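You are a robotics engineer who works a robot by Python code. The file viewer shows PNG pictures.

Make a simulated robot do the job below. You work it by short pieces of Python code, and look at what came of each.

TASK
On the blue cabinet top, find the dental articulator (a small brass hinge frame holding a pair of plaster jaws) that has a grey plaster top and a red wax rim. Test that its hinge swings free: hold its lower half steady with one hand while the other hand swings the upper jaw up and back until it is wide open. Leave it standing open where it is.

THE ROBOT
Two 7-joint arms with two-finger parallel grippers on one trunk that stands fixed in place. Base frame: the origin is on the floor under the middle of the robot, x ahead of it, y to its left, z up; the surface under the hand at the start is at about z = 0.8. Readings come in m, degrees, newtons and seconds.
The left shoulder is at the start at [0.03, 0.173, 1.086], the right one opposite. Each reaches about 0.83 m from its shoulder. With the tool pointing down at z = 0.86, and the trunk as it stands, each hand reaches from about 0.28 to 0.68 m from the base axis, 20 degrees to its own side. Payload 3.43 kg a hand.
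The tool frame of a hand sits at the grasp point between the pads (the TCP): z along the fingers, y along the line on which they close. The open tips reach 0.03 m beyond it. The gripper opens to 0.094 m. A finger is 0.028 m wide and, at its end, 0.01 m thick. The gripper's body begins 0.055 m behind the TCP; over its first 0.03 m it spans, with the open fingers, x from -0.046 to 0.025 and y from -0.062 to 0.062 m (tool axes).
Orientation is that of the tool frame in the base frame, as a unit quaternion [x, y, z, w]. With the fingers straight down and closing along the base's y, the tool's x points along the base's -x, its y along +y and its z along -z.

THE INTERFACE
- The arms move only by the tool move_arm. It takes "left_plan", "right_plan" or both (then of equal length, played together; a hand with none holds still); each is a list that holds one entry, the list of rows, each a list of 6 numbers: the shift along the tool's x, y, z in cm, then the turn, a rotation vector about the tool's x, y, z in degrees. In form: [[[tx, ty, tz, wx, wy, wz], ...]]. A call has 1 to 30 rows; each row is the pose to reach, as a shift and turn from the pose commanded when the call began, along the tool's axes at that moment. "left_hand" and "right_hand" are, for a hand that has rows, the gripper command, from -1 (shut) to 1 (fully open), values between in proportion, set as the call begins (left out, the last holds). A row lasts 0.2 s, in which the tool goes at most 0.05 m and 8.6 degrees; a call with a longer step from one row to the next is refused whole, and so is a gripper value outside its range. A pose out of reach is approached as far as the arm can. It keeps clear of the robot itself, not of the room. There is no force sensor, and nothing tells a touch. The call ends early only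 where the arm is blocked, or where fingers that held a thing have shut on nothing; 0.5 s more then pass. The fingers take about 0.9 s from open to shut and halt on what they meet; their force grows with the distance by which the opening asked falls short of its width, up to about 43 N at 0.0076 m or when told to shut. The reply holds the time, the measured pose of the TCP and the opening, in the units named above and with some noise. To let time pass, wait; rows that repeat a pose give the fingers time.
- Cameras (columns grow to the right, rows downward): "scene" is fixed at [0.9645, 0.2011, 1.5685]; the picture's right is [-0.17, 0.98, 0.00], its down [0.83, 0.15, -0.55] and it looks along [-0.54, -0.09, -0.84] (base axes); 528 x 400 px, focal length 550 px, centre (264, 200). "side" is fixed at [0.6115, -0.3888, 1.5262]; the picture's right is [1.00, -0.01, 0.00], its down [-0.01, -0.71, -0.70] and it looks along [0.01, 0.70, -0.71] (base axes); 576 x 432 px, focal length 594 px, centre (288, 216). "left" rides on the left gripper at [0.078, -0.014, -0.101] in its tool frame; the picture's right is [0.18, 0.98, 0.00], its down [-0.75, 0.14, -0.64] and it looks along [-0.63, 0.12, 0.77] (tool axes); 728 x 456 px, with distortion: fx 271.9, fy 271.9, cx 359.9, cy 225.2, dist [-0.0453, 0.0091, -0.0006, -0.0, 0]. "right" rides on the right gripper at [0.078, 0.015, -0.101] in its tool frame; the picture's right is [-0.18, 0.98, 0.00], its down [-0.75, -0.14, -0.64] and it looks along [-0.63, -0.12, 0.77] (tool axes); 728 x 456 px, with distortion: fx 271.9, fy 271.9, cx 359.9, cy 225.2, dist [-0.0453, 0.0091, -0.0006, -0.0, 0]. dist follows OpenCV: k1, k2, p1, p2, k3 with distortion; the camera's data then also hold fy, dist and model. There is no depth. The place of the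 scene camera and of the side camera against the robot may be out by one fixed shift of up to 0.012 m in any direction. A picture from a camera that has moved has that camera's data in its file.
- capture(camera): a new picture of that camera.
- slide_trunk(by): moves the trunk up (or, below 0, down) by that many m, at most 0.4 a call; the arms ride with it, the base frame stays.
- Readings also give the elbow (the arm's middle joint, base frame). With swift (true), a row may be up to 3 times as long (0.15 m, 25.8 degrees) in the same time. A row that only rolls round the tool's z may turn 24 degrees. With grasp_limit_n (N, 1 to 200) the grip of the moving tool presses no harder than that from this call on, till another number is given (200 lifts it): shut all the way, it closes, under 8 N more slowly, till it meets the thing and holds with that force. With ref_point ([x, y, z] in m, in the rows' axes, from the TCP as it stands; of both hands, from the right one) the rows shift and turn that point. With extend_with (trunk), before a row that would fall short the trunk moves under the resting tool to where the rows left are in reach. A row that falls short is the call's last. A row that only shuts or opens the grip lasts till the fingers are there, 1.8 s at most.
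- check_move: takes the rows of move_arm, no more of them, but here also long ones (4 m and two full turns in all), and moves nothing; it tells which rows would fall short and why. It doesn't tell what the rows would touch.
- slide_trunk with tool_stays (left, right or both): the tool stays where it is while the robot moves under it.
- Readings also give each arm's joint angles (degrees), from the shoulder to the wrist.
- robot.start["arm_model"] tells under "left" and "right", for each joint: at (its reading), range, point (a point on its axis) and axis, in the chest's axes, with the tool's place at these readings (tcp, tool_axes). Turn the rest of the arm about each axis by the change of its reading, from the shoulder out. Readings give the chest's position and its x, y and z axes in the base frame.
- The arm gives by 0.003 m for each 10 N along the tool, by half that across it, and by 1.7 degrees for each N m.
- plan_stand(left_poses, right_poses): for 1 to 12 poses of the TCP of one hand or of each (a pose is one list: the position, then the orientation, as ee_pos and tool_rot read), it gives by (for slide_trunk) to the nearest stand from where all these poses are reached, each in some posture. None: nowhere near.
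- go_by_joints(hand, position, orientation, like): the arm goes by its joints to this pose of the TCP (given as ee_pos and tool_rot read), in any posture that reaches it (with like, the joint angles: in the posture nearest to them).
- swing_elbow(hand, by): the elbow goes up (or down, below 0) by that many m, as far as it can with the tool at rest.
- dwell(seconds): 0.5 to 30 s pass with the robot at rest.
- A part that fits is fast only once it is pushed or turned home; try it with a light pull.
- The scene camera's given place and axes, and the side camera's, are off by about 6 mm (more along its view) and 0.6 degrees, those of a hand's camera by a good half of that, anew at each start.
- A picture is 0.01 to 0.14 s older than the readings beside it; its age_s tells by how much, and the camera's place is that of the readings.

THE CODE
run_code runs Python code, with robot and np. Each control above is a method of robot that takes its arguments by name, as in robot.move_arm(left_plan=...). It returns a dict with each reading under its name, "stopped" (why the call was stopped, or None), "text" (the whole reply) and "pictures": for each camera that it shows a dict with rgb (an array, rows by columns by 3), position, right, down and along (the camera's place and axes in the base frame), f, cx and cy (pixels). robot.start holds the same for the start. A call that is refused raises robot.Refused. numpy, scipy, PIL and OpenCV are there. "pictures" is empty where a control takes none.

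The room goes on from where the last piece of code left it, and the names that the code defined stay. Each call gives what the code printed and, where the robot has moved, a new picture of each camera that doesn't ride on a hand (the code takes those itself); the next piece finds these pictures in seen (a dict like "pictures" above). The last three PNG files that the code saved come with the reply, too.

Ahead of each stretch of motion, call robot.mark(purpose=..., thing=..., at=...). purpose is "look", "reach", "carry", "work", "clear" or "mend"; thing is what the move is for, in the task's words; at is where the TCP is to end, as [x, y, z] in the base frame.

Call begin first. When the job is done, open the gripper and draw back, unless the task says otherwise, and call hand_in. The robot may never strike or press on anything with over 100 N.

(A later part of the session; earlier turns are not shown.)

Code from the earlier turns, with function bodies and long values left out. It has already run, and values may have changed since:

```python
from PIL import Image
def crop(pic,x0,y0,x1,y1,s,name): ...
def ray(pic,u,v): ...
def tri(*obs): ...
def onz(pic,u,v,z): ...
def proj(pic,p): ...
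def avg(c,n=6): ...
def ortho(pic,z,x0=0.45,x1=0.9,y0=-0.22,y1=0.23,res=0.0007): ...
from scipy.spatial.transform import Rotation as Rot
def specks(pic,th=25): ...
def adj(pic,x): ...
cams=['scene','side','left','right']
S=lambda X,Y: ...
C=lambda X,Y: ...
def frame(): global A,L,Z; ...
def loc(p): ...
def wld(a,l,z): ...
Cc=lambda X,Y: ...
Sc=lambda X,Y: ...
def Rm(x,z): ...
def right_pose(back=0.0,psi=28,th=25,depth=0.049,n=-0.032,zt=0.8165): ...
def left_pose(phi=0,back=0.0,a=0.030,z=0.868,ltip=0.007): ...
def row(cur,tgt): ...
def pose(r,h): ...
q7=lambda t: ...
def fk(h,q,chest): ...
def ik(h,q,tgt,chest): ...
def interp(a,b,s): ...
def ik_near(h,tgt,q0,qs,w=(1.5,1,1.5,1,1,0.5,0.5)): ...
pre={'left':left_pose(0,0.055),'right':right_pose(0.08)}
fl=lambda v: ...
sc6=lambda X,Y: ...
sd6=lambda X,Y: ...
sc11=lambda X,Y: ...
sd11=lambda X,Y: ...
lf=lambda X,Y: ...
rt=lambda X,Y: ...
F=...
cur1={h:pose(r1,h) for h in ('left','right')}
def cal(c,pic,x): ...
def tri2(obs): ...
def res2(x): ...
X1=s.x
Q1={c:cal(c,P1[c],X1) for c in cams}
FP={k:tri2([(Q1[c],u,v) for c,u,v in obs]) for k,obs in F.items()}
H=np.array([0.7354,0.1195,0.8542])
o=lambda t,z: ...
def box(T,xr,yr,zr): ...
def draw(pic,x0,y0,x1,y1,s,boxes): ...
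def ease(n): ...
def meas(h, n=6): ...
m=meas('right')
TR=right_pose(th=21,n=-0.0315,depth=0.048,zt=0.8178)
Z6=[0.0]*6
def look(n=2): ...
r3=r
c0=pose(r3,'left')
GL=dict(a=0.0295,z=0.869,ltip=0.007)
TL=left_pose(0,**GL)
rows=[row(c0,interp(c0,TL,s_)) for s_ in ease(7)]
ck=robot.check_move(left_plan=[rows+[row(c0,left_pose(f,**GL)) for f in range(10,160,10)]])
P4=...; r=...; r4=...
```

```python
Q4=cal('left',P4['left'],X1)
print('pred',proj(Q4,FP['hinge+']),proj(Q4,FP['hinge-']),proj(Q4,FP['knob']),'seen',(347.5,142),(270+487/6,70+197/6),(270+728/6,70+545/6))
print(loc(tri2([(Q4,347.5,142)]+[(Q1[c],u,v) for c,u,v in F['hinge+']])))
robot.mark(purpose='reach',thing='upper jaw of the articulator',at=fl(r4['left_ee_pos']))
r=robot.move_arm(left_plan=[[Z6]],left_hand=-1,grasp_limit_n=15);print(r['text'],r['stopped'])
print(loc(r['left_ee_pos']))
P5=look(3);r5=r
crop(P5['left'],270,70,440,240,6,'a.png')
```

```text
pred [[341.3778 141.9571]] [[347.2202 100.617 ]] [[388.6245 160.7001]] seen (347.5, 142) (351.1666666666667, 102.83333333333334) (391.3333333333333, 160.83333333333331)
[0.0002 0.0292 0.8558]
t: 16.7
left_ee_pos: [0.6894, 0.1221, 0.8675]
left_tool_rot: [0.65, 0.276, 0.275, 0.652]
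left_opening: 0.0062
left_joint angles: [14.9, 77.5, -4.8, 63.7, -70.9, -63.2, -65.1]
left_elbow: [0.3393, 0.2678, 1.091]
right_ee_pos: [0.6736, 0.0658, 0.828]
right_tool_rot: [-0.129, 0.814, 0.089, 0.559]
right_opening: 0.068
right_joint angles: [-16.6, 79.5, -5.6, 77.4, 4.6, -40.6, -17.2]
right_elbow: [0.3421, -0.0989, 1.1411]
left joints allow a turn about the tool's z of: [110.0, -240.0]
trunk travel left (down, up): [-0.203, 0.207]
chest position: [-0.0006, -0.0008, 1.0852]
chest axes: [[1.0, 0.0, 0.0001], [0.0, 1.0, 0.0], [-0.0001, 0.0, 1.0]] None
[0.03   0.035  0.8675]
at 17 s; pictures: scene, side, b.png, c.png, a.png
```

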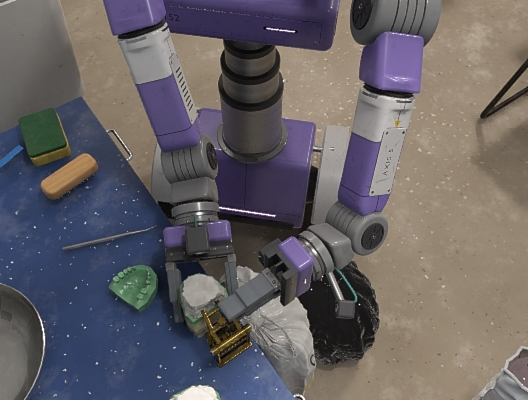

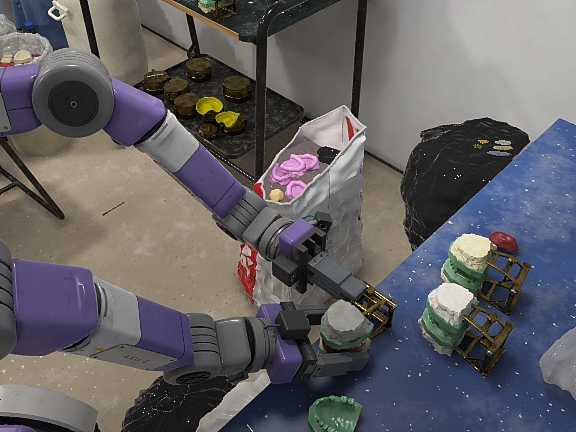

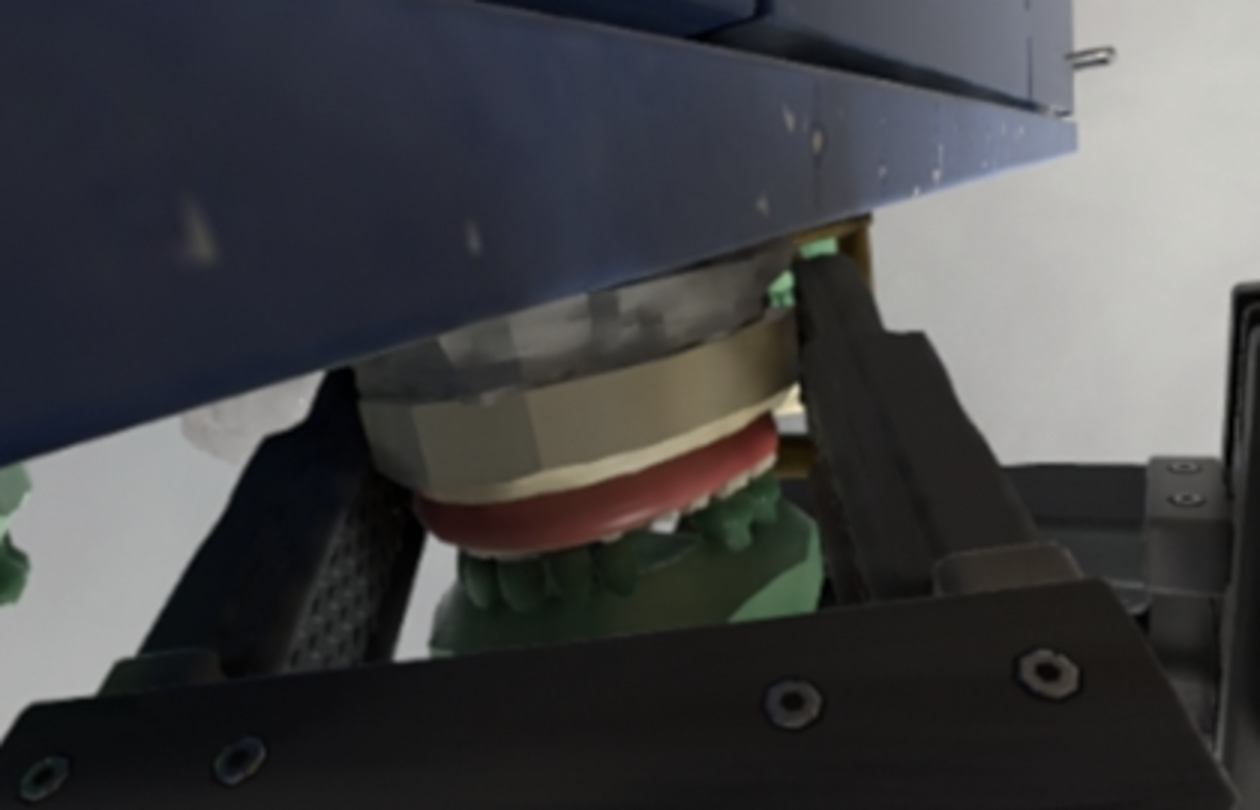

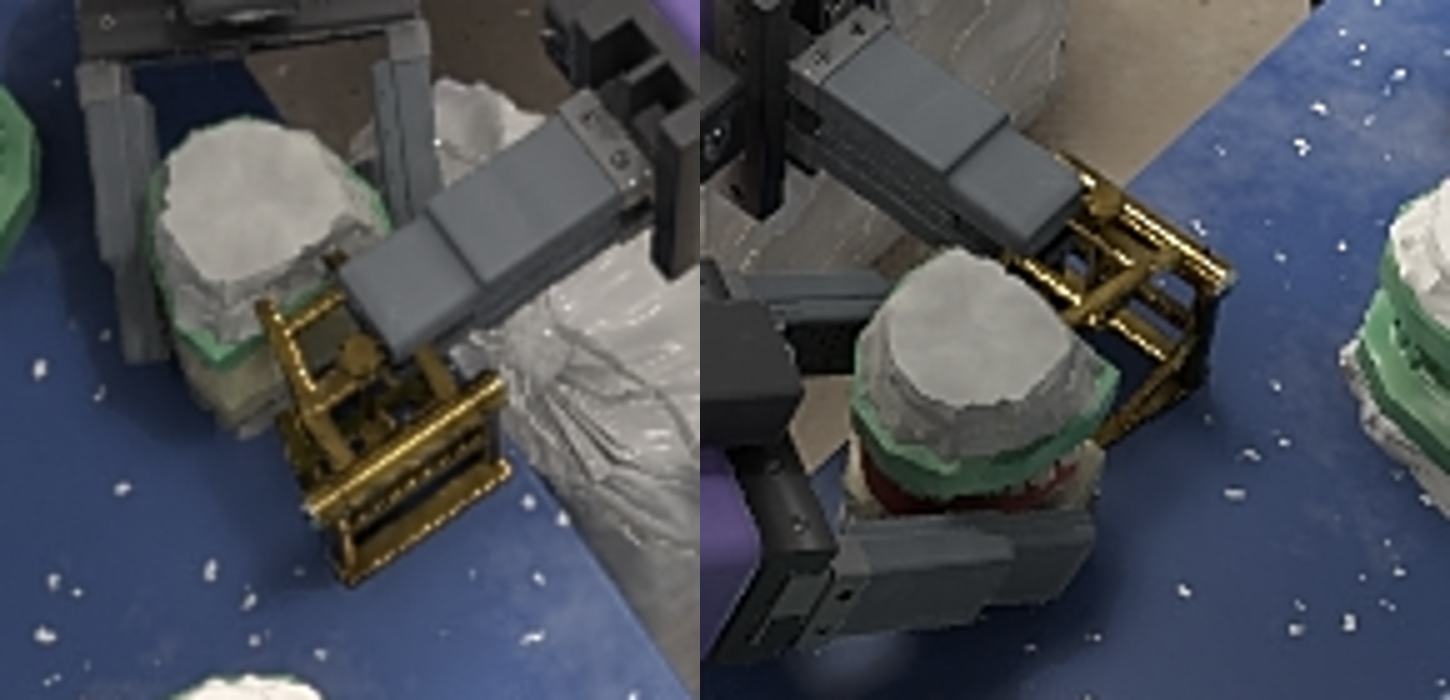

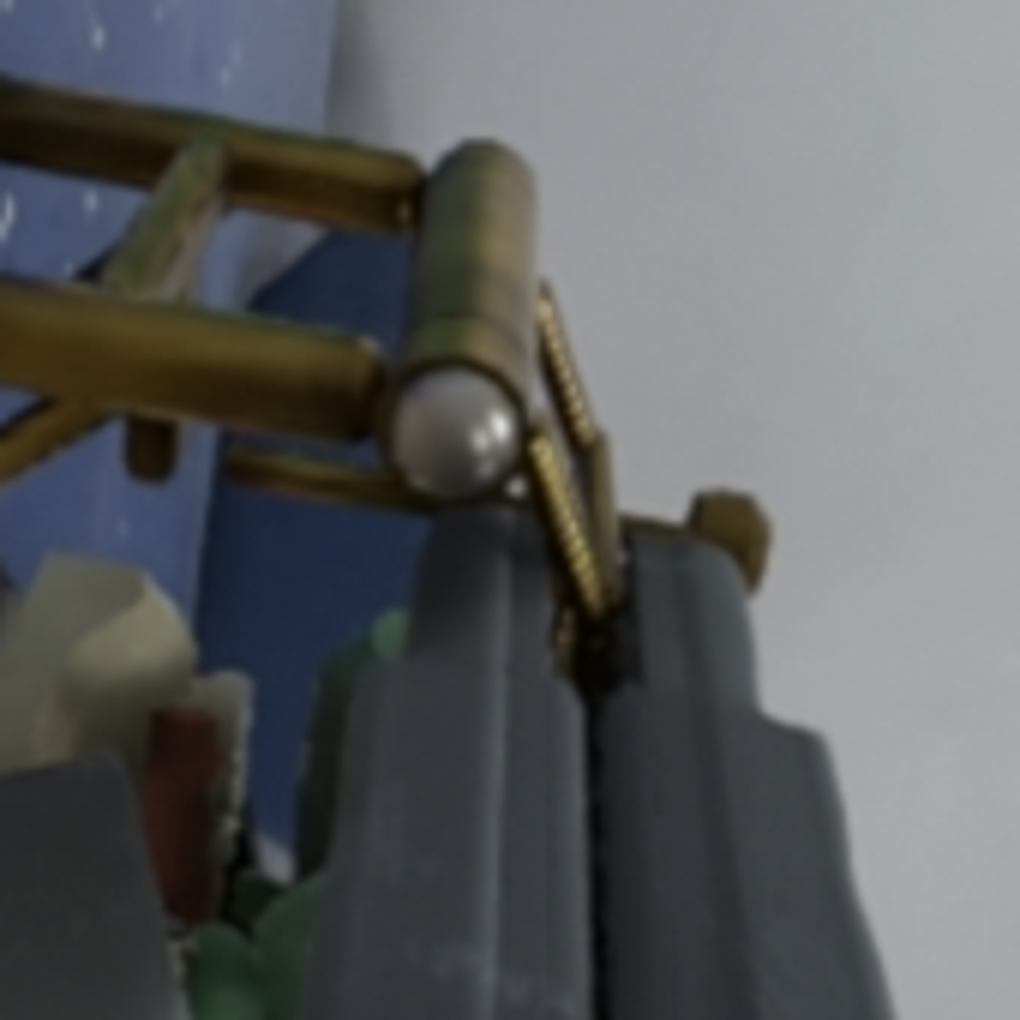

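```python
def in_tool(pic,r,u,v,zt):
    p,R=pose(r,'left');o_,d=ray(cal('left',pic,X1),u,v);o_=R.T@(o_-p);d=R.T@d
    return o_+d*(zt-o_[2])/d[2]
p5,R5=pose(r5,'left')
print('by camera',in_tool(P5['left'],r5,345.8,141.7,0.0055),in_tool(P5['left'],r5,270+482/6,70+193/6,0.0645),'by readings',R5.T@(H-p5),R5.T@L)
hc=in_tool(P5['left'],r5,345.8,141.7,0.0055);hr=R5.T@(H-p5)
REF=fl([0.6*hc[0]+0.4*hr[0],0.6*hc[1]+0.4*hr[1],0.02]);print(REF)
def after(r,deg):
    p,R=pose(r,'left');ref=np.array(REF)
    return fl(p+R@(ref-Rot.from_rotvec([0,0,-np.radians(deg)]).apply(ref)))
assert np.linalg.norm(hc[:2]-hr[:2])<0.003
robot.mark(purpose='work',thing='upper jaw of the articulator',at=after(r5,30))
r=robot.move_arm(left_plan=[[[0,0,0,0,0,float(-30*s_)] for s_ in ease(7)]],ref_point=REF);print(r['text'],r['stopped'])
print(loc(r['left_ee_pos']),loc(after(r5,30)))
P6=look(2);r6=r
```

```text
by camera [ 0.0317 -0.0121  0.0055] [ 0.0317 -0.0123  0.0645] by readings [ 0.0302 -0.0133  0.0348] [-0.0057  0.002  -1.    ]
[0.031107047568890506, -0.012594403384941423, 0.02]
t: 18.3
left_ee_pos: [0.6961, 0.1298, 0.8799]
left_tool_rot: [0.558, 0.435, 0.099, 0.7]
left_opening: 0.0058
left_joint angles: [16.1, 76.1, -2.7, 62.9, -73.8, -61.3, -33.3]
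left_elbow: [0.3387, 0.274, 1.0938]
right_ee_pos: [0.6741, 0.0665, 0.8279]
right_tool_rot: [-0.13, 0.813, 0.09, 0.561]
right_opening: 0.068
right_joint angles: [-16.6, 79.5, -5.5, 77.3, 4.4, -40.6, -17.1]
right_elbow: [0.341, -0.098, 1.1369]
left joints allow a turn about the tool's z of: [140.0, -200.0]
trunk travel left (down, up): [-0.203, 0.207]
chest position: [-0.0003, -0.0008, 1.0852]
chest axes: [[1.0, 0.0, -0.0002], [0.0, 1.0, 0.0], [0.0002, 0.0, 1.0]] None
[0.0198 0.0355 0.8799] [0.0195 0.035  0.8813]
at 18 s; pictures: scene, side, a.png, b.png, c.png
```

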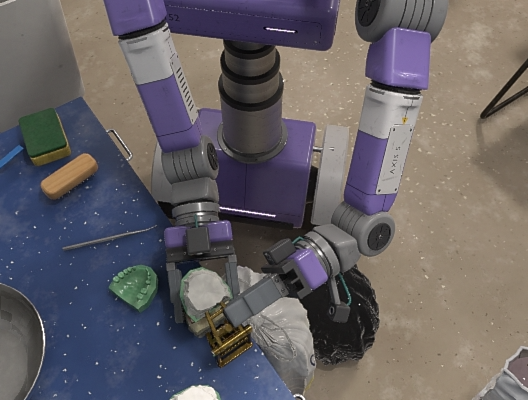

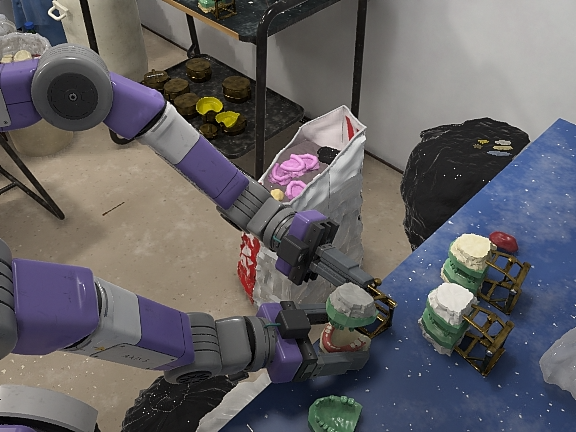

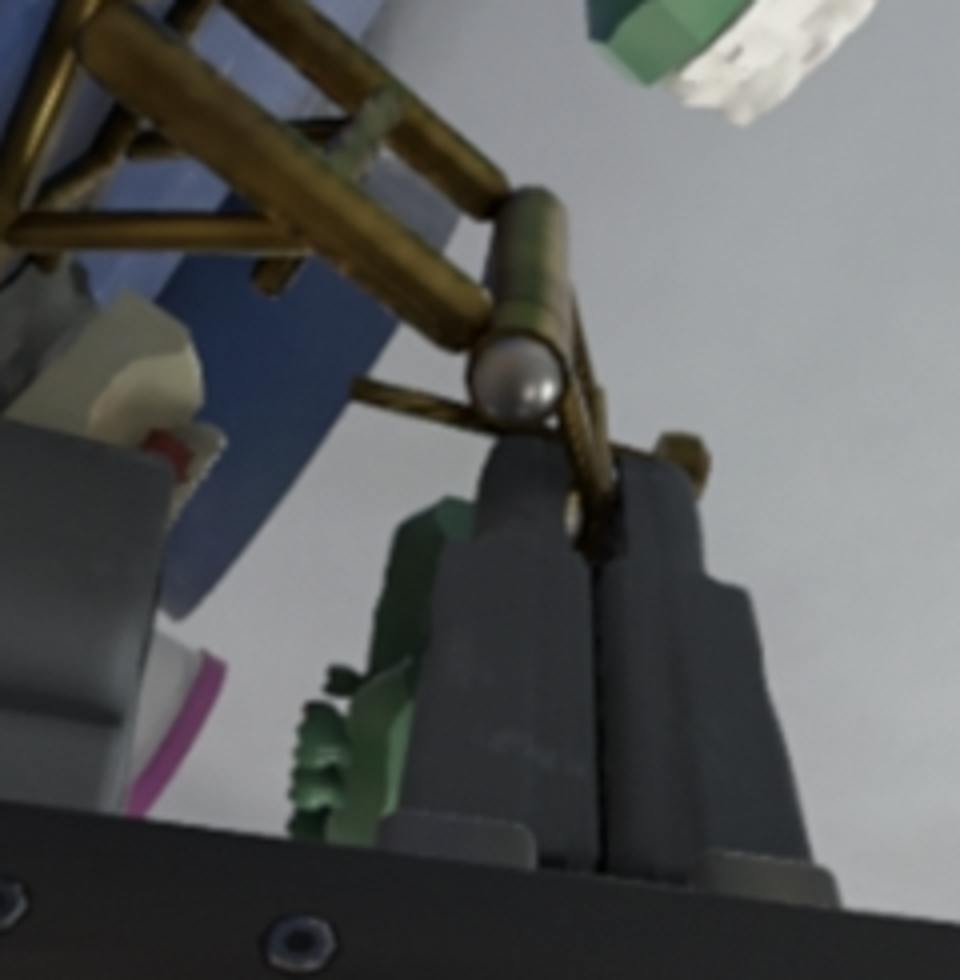

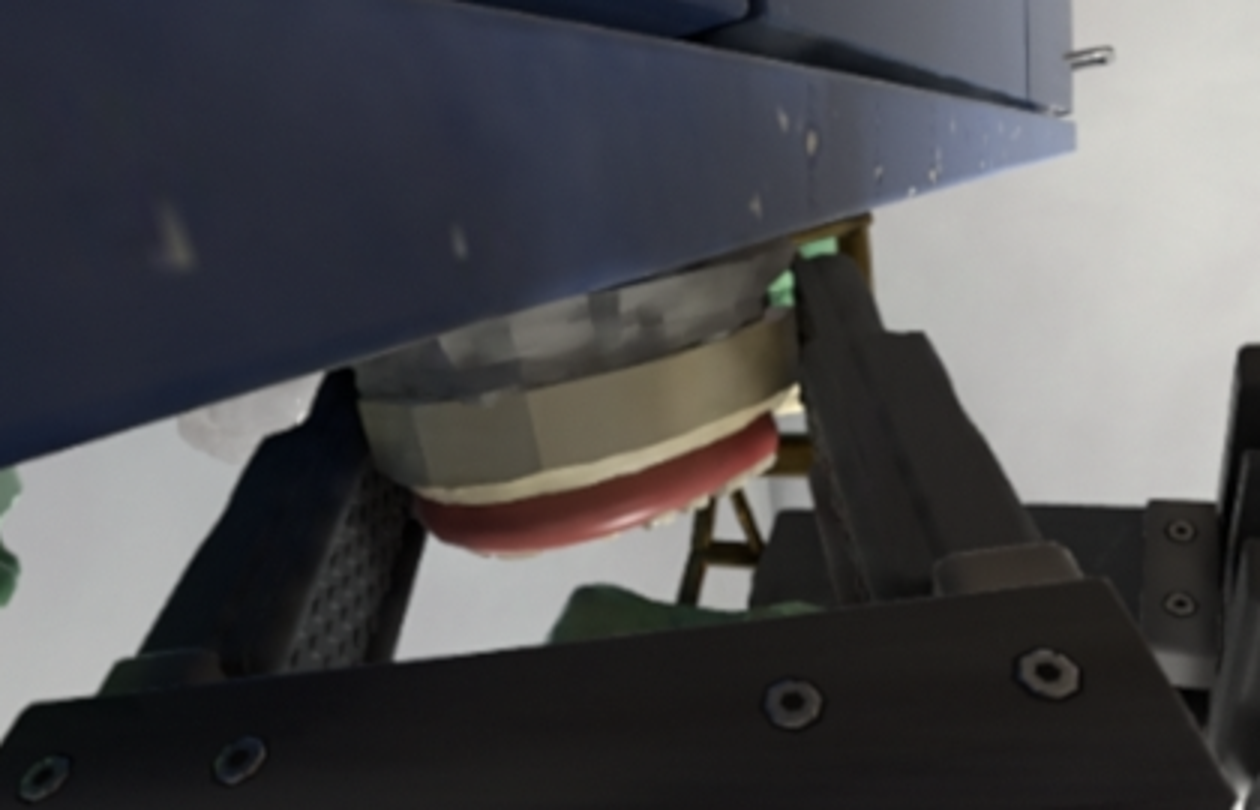

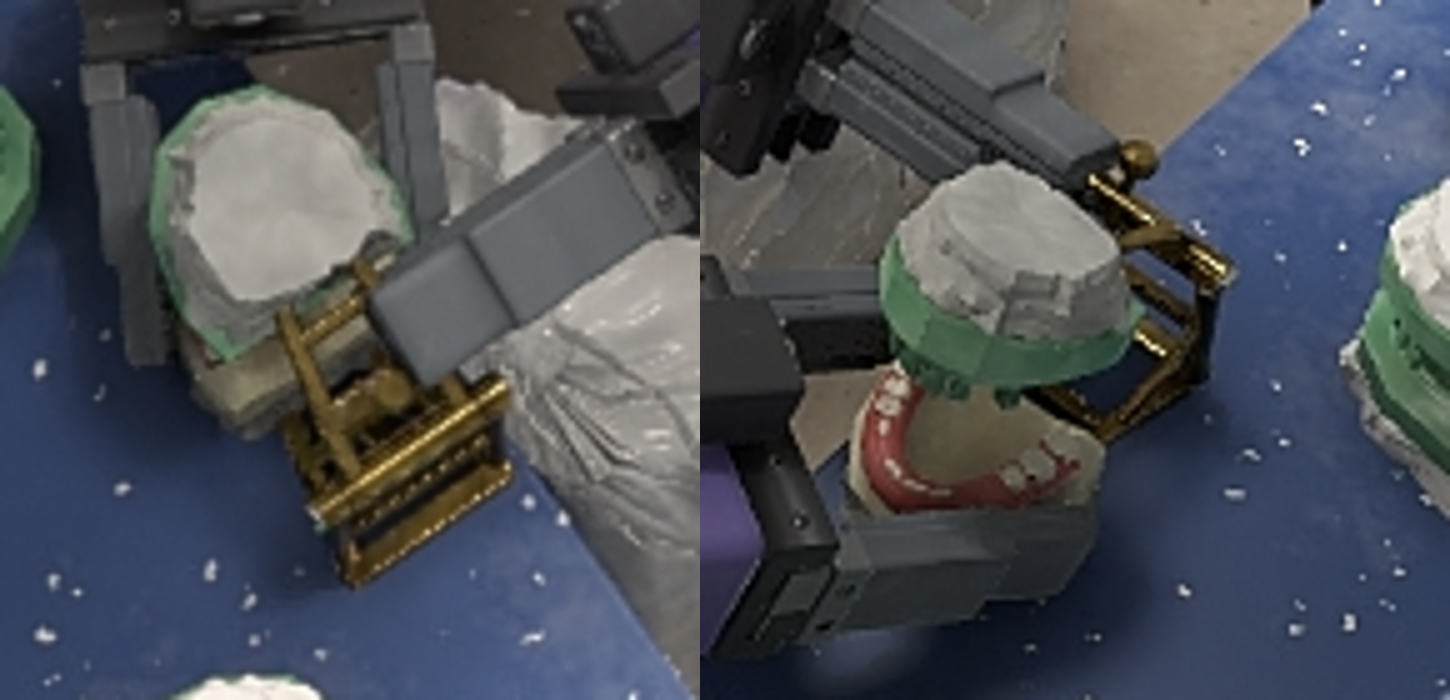

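```python
hc=in_tool(P6['left'],r6,349,139.5,0.0055);p6,R6=pose(r6,'left');hr=R6.T@(H-p6);print(hc,hr)
REF=fl([0.8*hc[0]+0.2*hr[0],0.8*hc[1]+0.2*hr[1],0.02]);print(REF)
robot.mark(purpose='work',thing='upper jaw of the articulator',at=after(r6,68))
r=robot.move_arm(left_plan=[[[0,0,0,0,0,float(-68*s_)] for s_ in ease(14)]],ref_point=REF);print(r['text'],r['stopped'])
print(loc(r['left_ee_pos']),loc(after(r6,68)),loc(r['right_ee_pos']),loc(r5['right_ee_pos']))
P7=look(2);r7=r
```

```text
[ 0.0312 -0.0096  0.0055] [ 0.03   -0.0123  0.0354]
[0.03100525247396946, -0.01016376033409533, 0.02]
t: 21.9
left_ee_pos: [0.7227, 0.157, 0.8855]
left_tool_rot: [0.219, 0.673, -0.311, 0.634]
left_opening: 0.0038
left_joint angles: [18.4, 80.5, -1.5, 48.8, -81.4, -59.8, 45.6]
left_elbow: [0.338, 0.2752, 1.0663]
right_ee_pos: [0.674, 0.0651, 0.8288]
right_tool_rot: [-0.132, 0.814, 0.091, 0.559]
right_opening: 0.068
right_joint angles: [-16.4, 79.4, -5.5, 77.5, 3.9, -40.5, -16.9]
right_elbow: [0.341, -0.097, 1.1381]
left joints allow a turn about the tool's z of: [220.0, -120.0]
trunk travel left (down, up): [-0.203, 0.207]
chest position: [-0.0003, -0.0007, 1.0852]
chest axes: [[1.0, 0.0, -0.0002], [0.0, 1.0, -0.0001], [0.0002, 0.0001, 1.0]] None
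[-0.0183  0.0351  0.8855] [-0.0164  0.0354  0.885 ] [0.0818 0.0067 0.8288] [0.0815 0.0074 0.828 ]
at 22 s; pictures: scene, side, a.png, b.png, c.png
```

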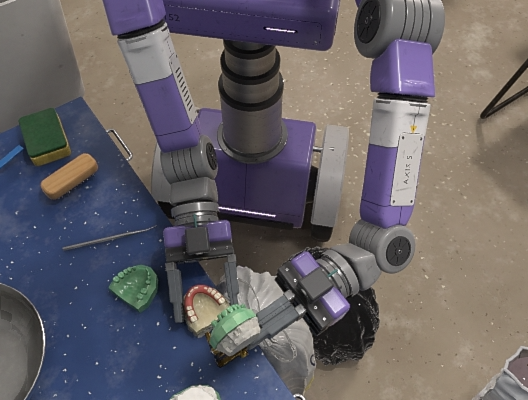

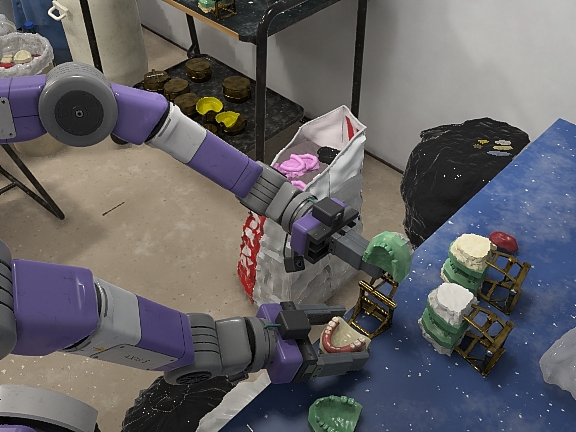

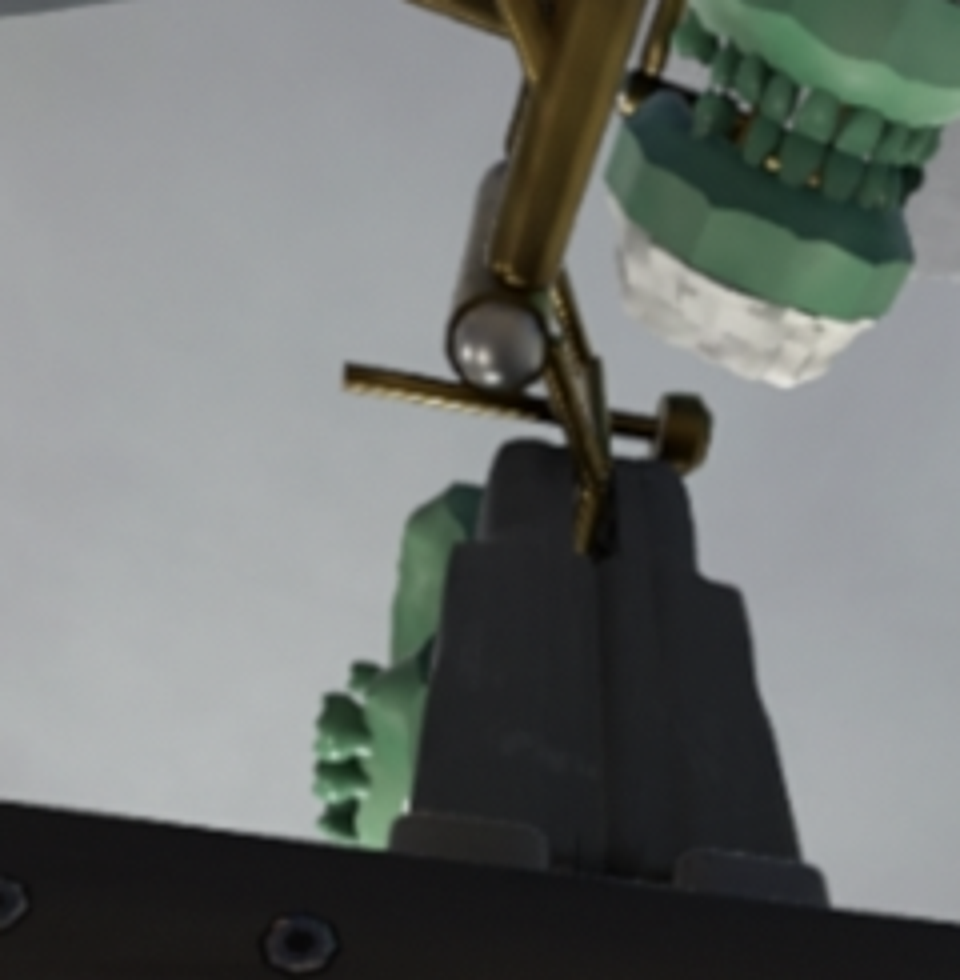

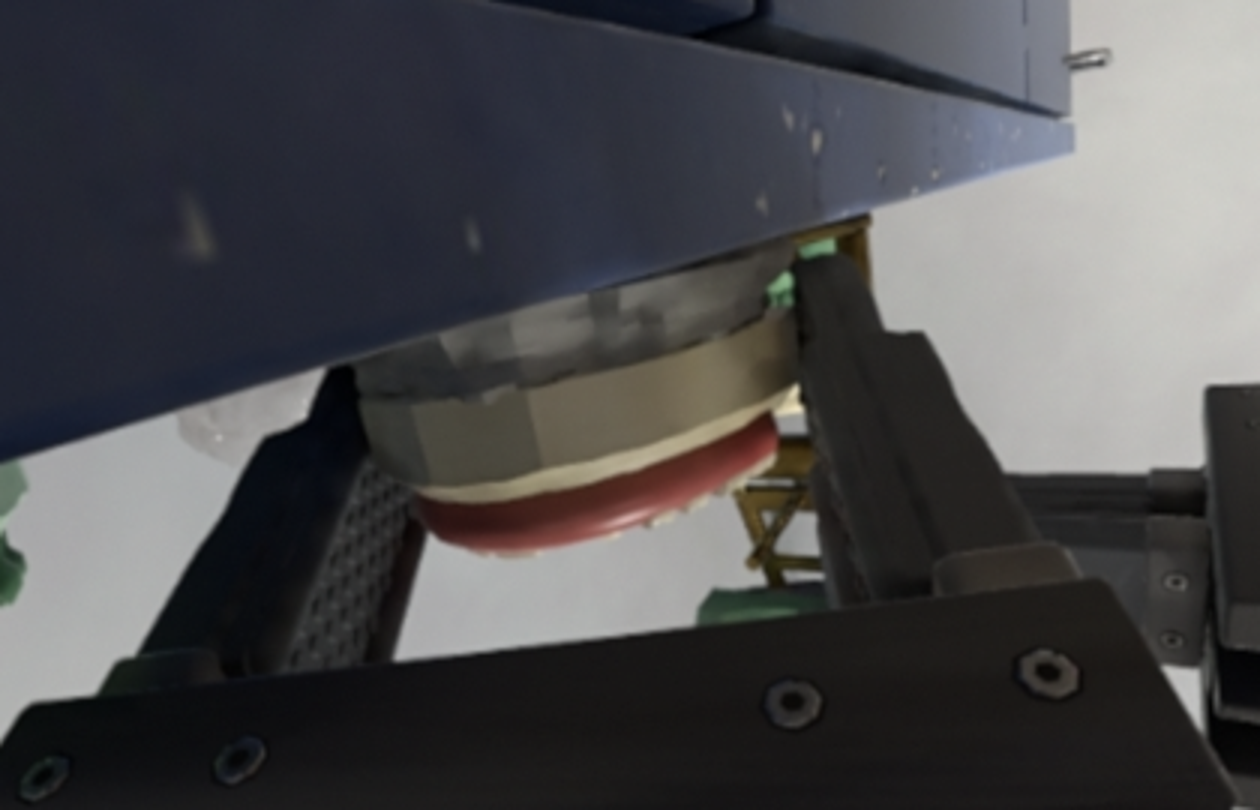

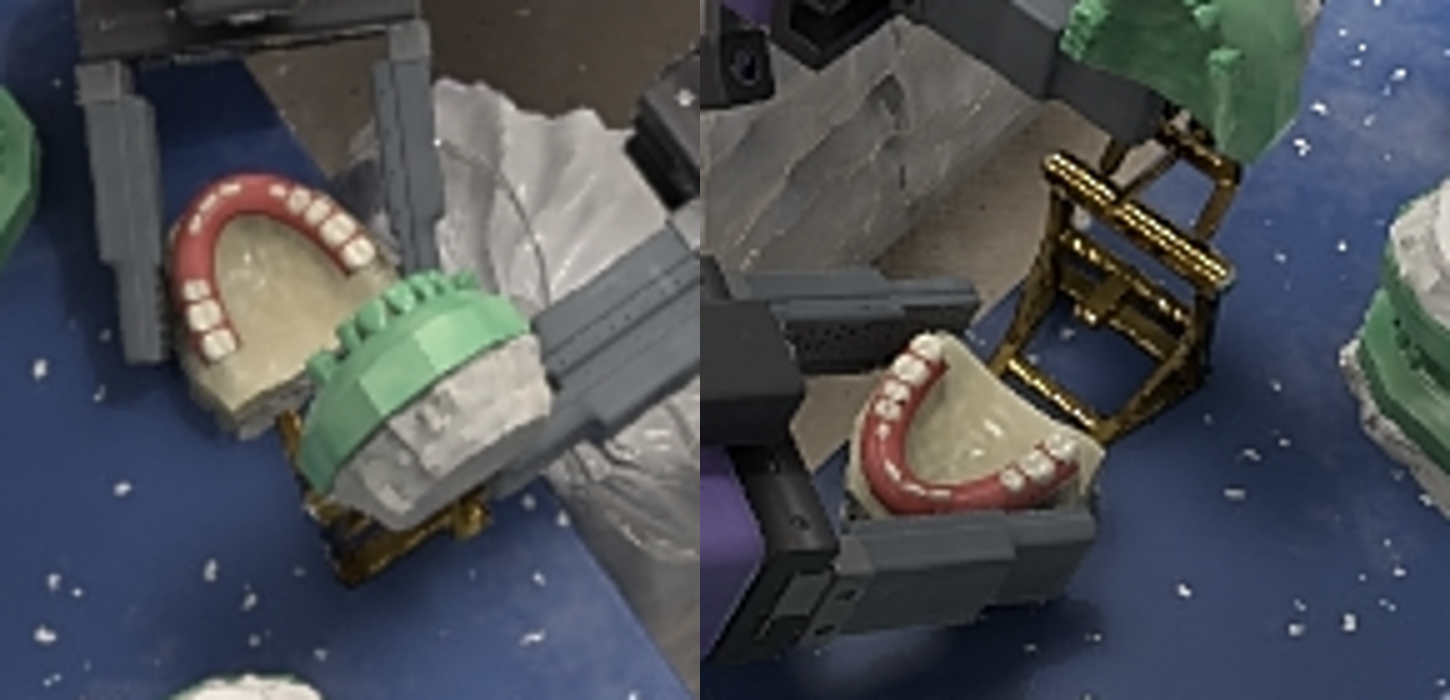

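```python
hc=in_tool(P7['left'],r7,344.25,131.25,0.0055);p7,R7=pose(r7,'left');hr=R7.T@(H-p7);print(hc,hr)
def jaw_angle(pic,r,hpx,kpx):
    p,R=pose(r,'left');lt=loc(p)[1]
    d=R@(in_tool(pic,r,*kpx,lt)-in_tool(pic,r,*hpx,lt-0.0295))
    return np.degrees(np.arctan2(d@Z,d@A))%360
def screw_angle(pic,r,tpx,kpx):
    p,R=pose(r,'left');lt=loc(p)[1]
    d=R@(in_tool(pic,r,*kpx,lt)-in_tool(pic,r,*tpx,lt))
    return np.degrees(np.arctan2(d@Z,d@A))%360
a0=screw_angle(P5['left'],r5,(270+228/6,70+465/6),(270+728/6,70+542/6))
print('jaw',a0,screw_angle(P7['left'],r7,(220+345/4,45+378/4),(220+682/4,45+433/4))-a0)
REF=fl([0.7*hc[0]+0.3*hr[0],0.7*hc[1]+0.3*hr[1],0.02]);print(REF)
dx=float(np.clip((REF[0]-0.0305)*100,0,0.3))
rows=[[dx*w,0,0,0,0,float(-7*s_)] for s_,w in zip(ease(6),[0,0,0.2,0.6,0.9,1])]
robot.mark(purpose='work',thing='upper jaw of the articulator',at=after(r7,7))
r=robot.move_arm(left_plan=[rows],ref_point=REF,left_hand=2*0.017/0.094-1);print(r['text'],r['stopped'])
print(loc(r['left_ee_pos']),loc(r['right_ee_pos']))
def look(n=2):
    Pn={c:avg(c,n) for c in cams}
    crop(Pn['left'],220,45,460,290,4,'a.png');crop(Pn['right'],150,60,570,330,3,'b.png')
    Image.fromarray(np.hstack([draw(Pn['scene'],150,240,300,400,5,[]),draw(Pn['side'],300,220,450,380,5,[])])).save('c.png')
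    return Pn
P8=look(2);r8=r
```

```text
[ 0.0337 -0.0121  0.0055] [ 0.0335 -0.0135  0.0353]
jaw 91.31746000990974 97.35939546207713
[0.03361667276943754, -0.012488168535130541, 0.02]
t: 23.3
left_ee_pos: [0.7228, 0.1609, 0.8814]
left_tool_rot: [0.177, 0.685, -0.347, 0.616]
left_opening: 0.0174
left_joint angles: [18.8, 81.5, -1.4, 47.4, -81.6, -59.8, 52.8]
left_elbow: [0.3369, 0.2755, 1.0627]
right_ee_pos: [0.6738, 0.0647, 0.8286]
right_tool_rot: [-0.131, 0.814, 0.09, 0.558]
right_opening: 0.068
right_joint angles: [-16.5, 79.4, -5.5, 77.5, 4.2, -40.4, -17.0]
right_elbow: [0.341, -0.097, 1.1381]
left joints allow a turn about the tool's z of: [230.0, -120.0]
trunk travel left (down, up): [-0.203, 0.207]
chest position: [-0.0005, -0.0008, 1.0853]
chest axes: [[1.0, 0.0, 0.0], [0.0, 1.0, 0.0], [0.0, 0.0, 1.0]] None
[-0.0212  0.0377  0.8814] [0.0822 0.0065 0.8286]
at 23 s; pictures: scene, side, a.png, b.png, c.png
```

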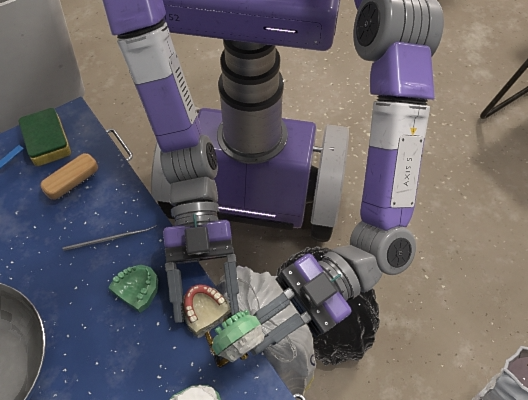

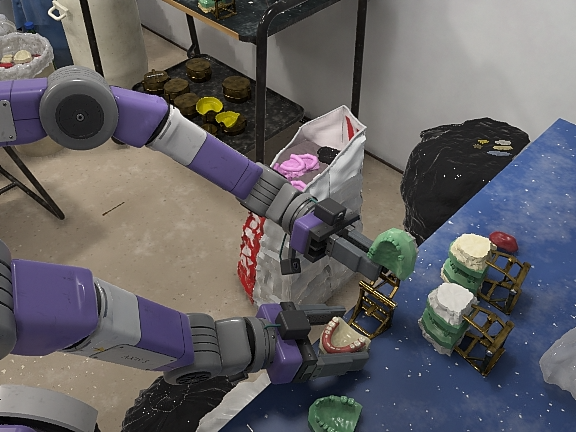

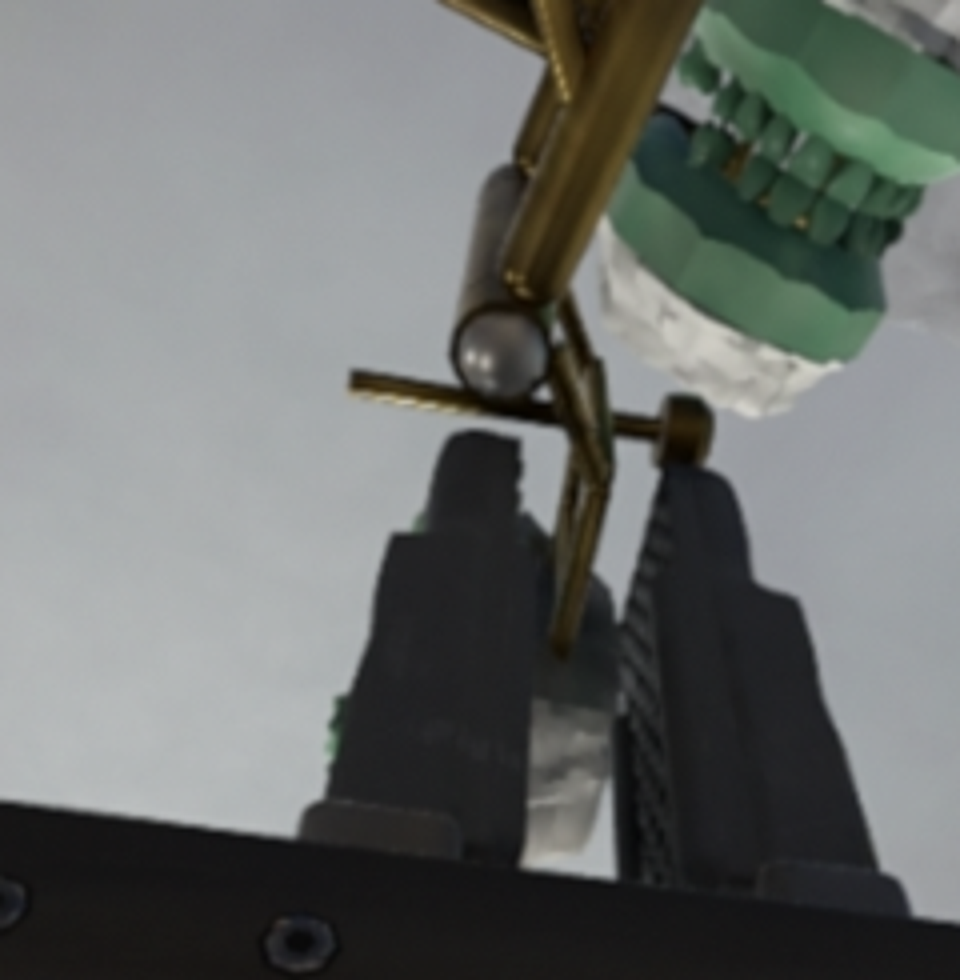

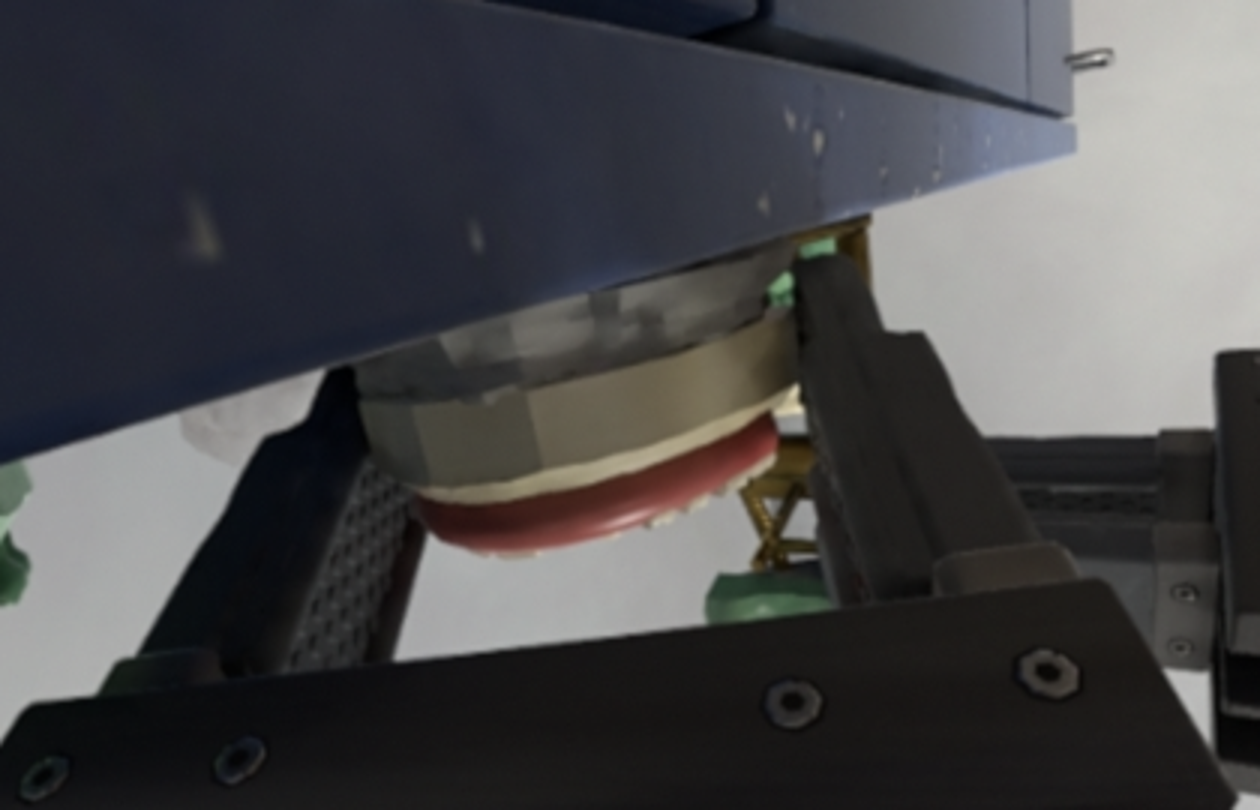

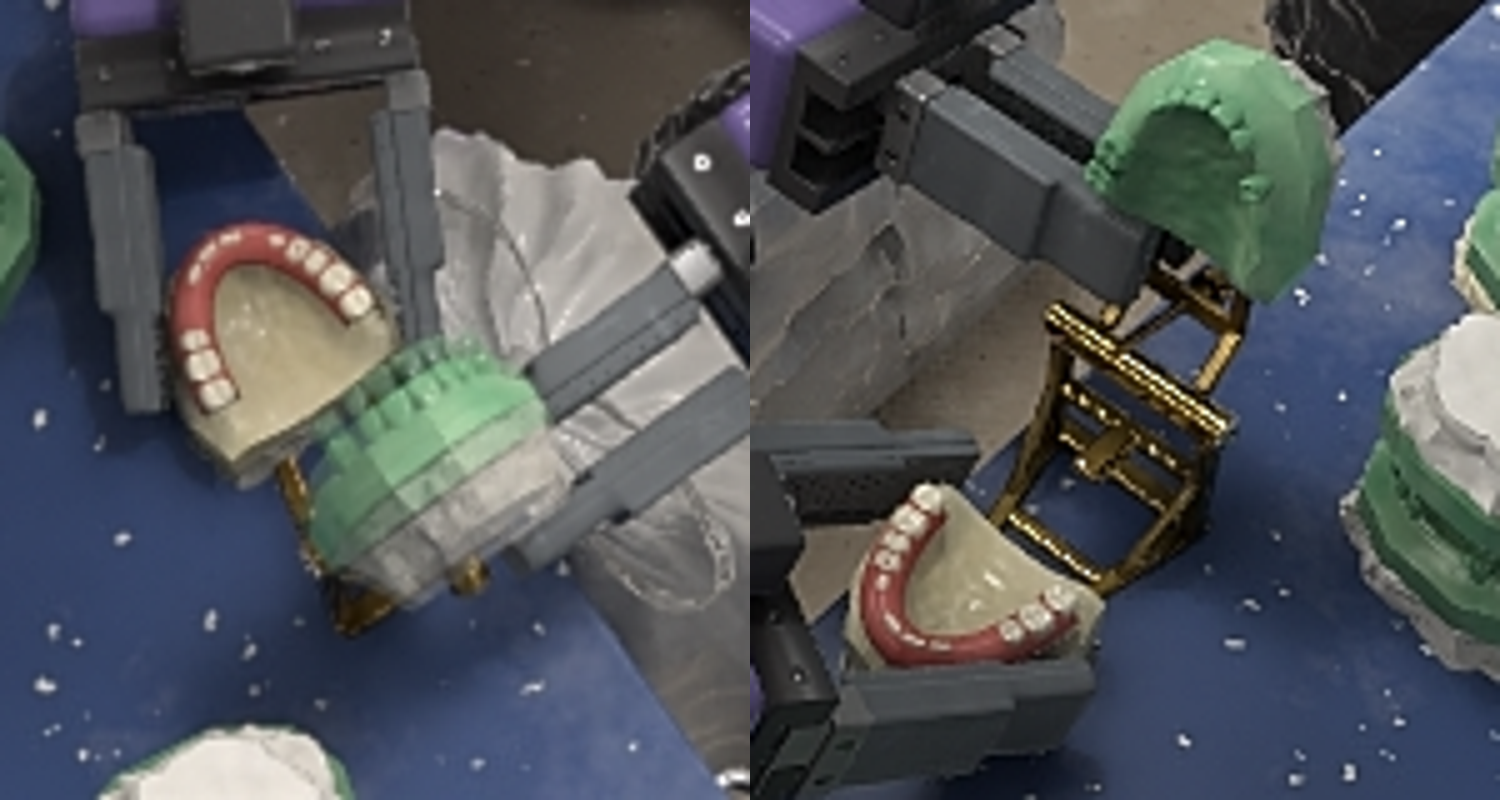

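```python
P9={c:avg(c,4) for c in cams}
lt=loc(r8['left_ee_pos'])[1]
print('hinge in tool',in_tool(P9['left'],r8,345.5,133,lt-0.0295),pose(r8,'left')[1].T@(H-pose(r8,'left')[0]))
print('jaw',screw_angle(P9['left'],r8,(220+350/4,45+382/4),(220+684/4,45+431/4))-a0)
im=draw(P9['left'],290,100,430,270,7,[]).astype(float)
Image.fromarray((255*(im/255)**0.6).astype(np.uint8)).save('a.png')
Image.fromarray(np.hstack([draw(P9['scene'],195,290,295,390,7,[]),draw(P9['side'],335,220,435,320,7,[])])).save('b.png')
```

```text
hinge in tool [ 0.0331 -0.0119  0.0082] [ 0.0317 -0.0134  0.0378]
jaw 105.22176767165318
at 23 s; pictures: a.png, b.png
```

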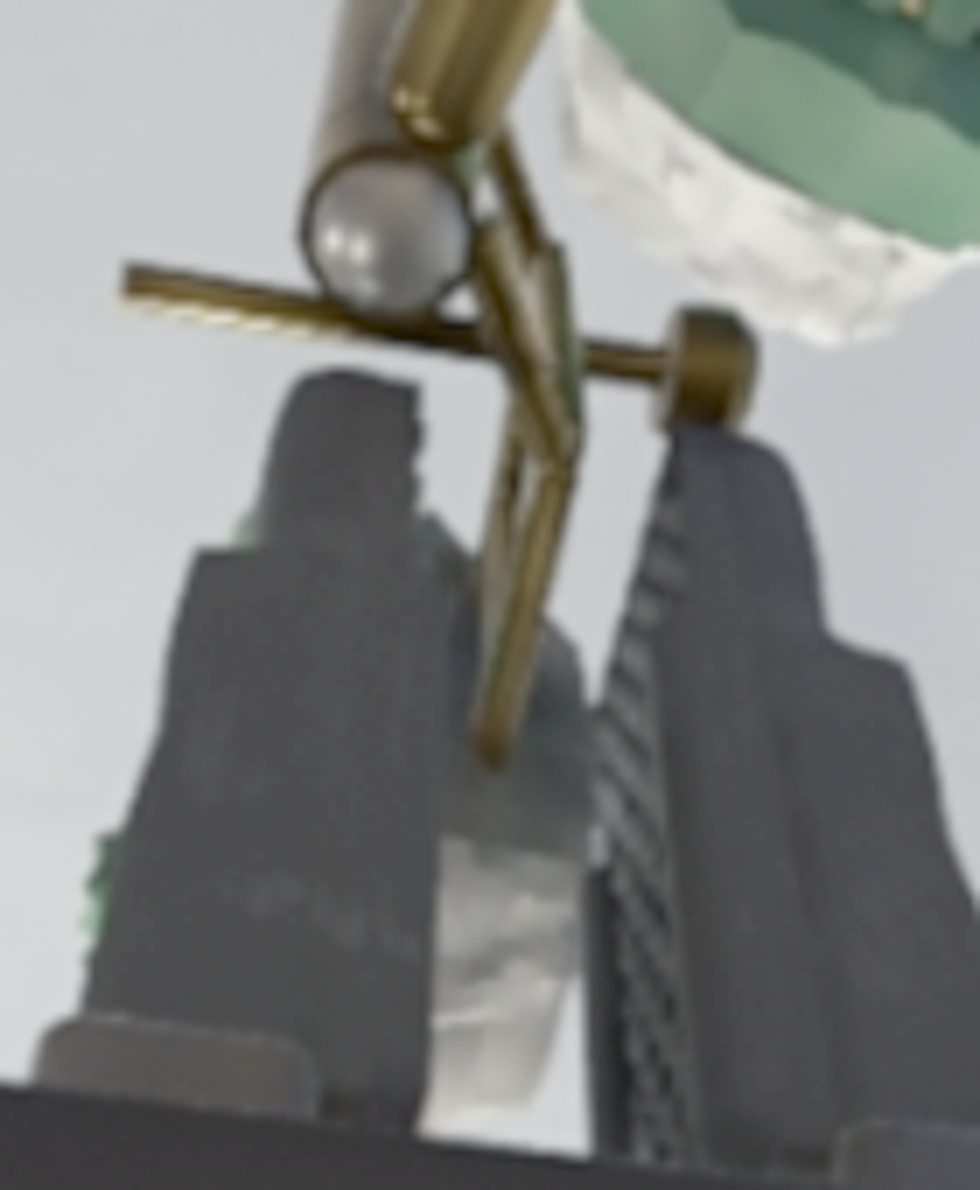

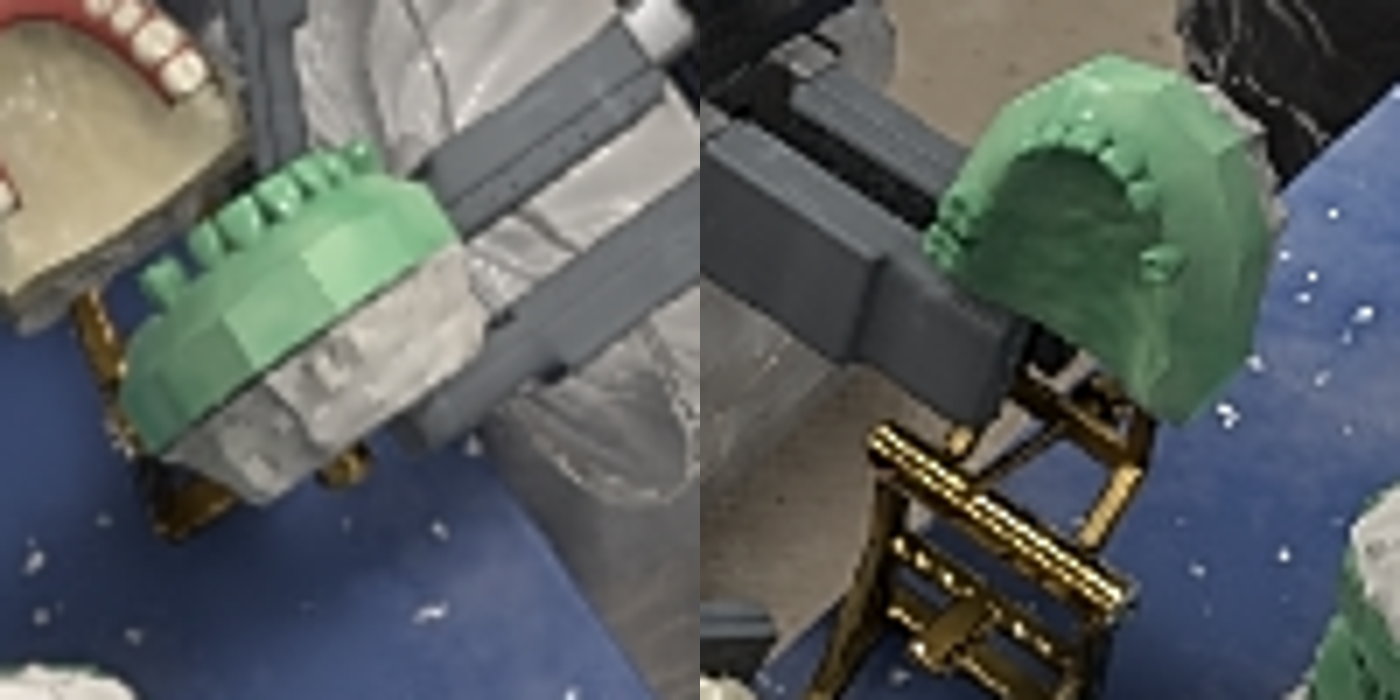

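```python
REF=[0.0325,-0.0124,0.02]
rows=[[0.35*min(1,1.6*s_),0,0,0,0,float(-6*s_)] for s_ in ease(4)]
robot.mark(purpose='work',thing='upper jaw of the articulator',at=fl(np.array(after(r8,6))+0.0035*pose(r8,'left')[1][:,0]))
r=robot.move_arm(left_plan=[[fl(x_) for x_ in rows]],ref_point=REF);print(r['text'],r['stopped'])
print(loc(r['left_ee_pos']),loc(r['right_ee_pos']))
r10=r
P10={c:avg(c,3) for c in cams}
im=draw(P10['left'],290,100,430,270,7,[]).astype(float)
Image.fromarray((255*(im/255)**0.6).astype(np.uint8)).save('a.png')
Image.fromarray(np.hstack([draw(P10['scene'],195,290,295,390,7,[]),draw(P10['side'],335,220,435,320,7,[])])).save('b.png')
```

```text
t: 24.5
left_ee_pos: [0.7252, 0.1609, 0.8747]
left_tool_rot: [0.138, 0.693, -0.38, 0.597]
left_opening: 0.0174
left_joint angles: [19.0, 83.3, -1.4, 44.9, -82.0, -60.0, 60.0]
left_elbow: [0.3368, 0.2726, 1.0483]
right_ee_pos: [0.6737, 0.0647, 0.8286]
right_tool_rot: [-0.132, 0.814, 0.09, 0.559]
right_opening: 0.068
right_joint angles: [-16.5, 79.4, -5.5, 77.5, 4.2, -40.5, -17.0]
right_elbow: [0.341, -0.097, 1.1381]
left joints allow a turn about the tool's z of: [230.0, -110.0]
trunk travel left (down, up): [-0.203, 0.207]
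chest position: [-0.0005, -0.0007, 1.0852]
chest axes: [[1.0, 0.0, 0.0], [0.0, 1.0, -0.0001], [0.0, 0.0001, 1.0]] None
[-0.0228  0.036   0.8747] [0.0823 0.0066 0.8286]
at 25 s; pictures: scene, side, a.png, b.png
```

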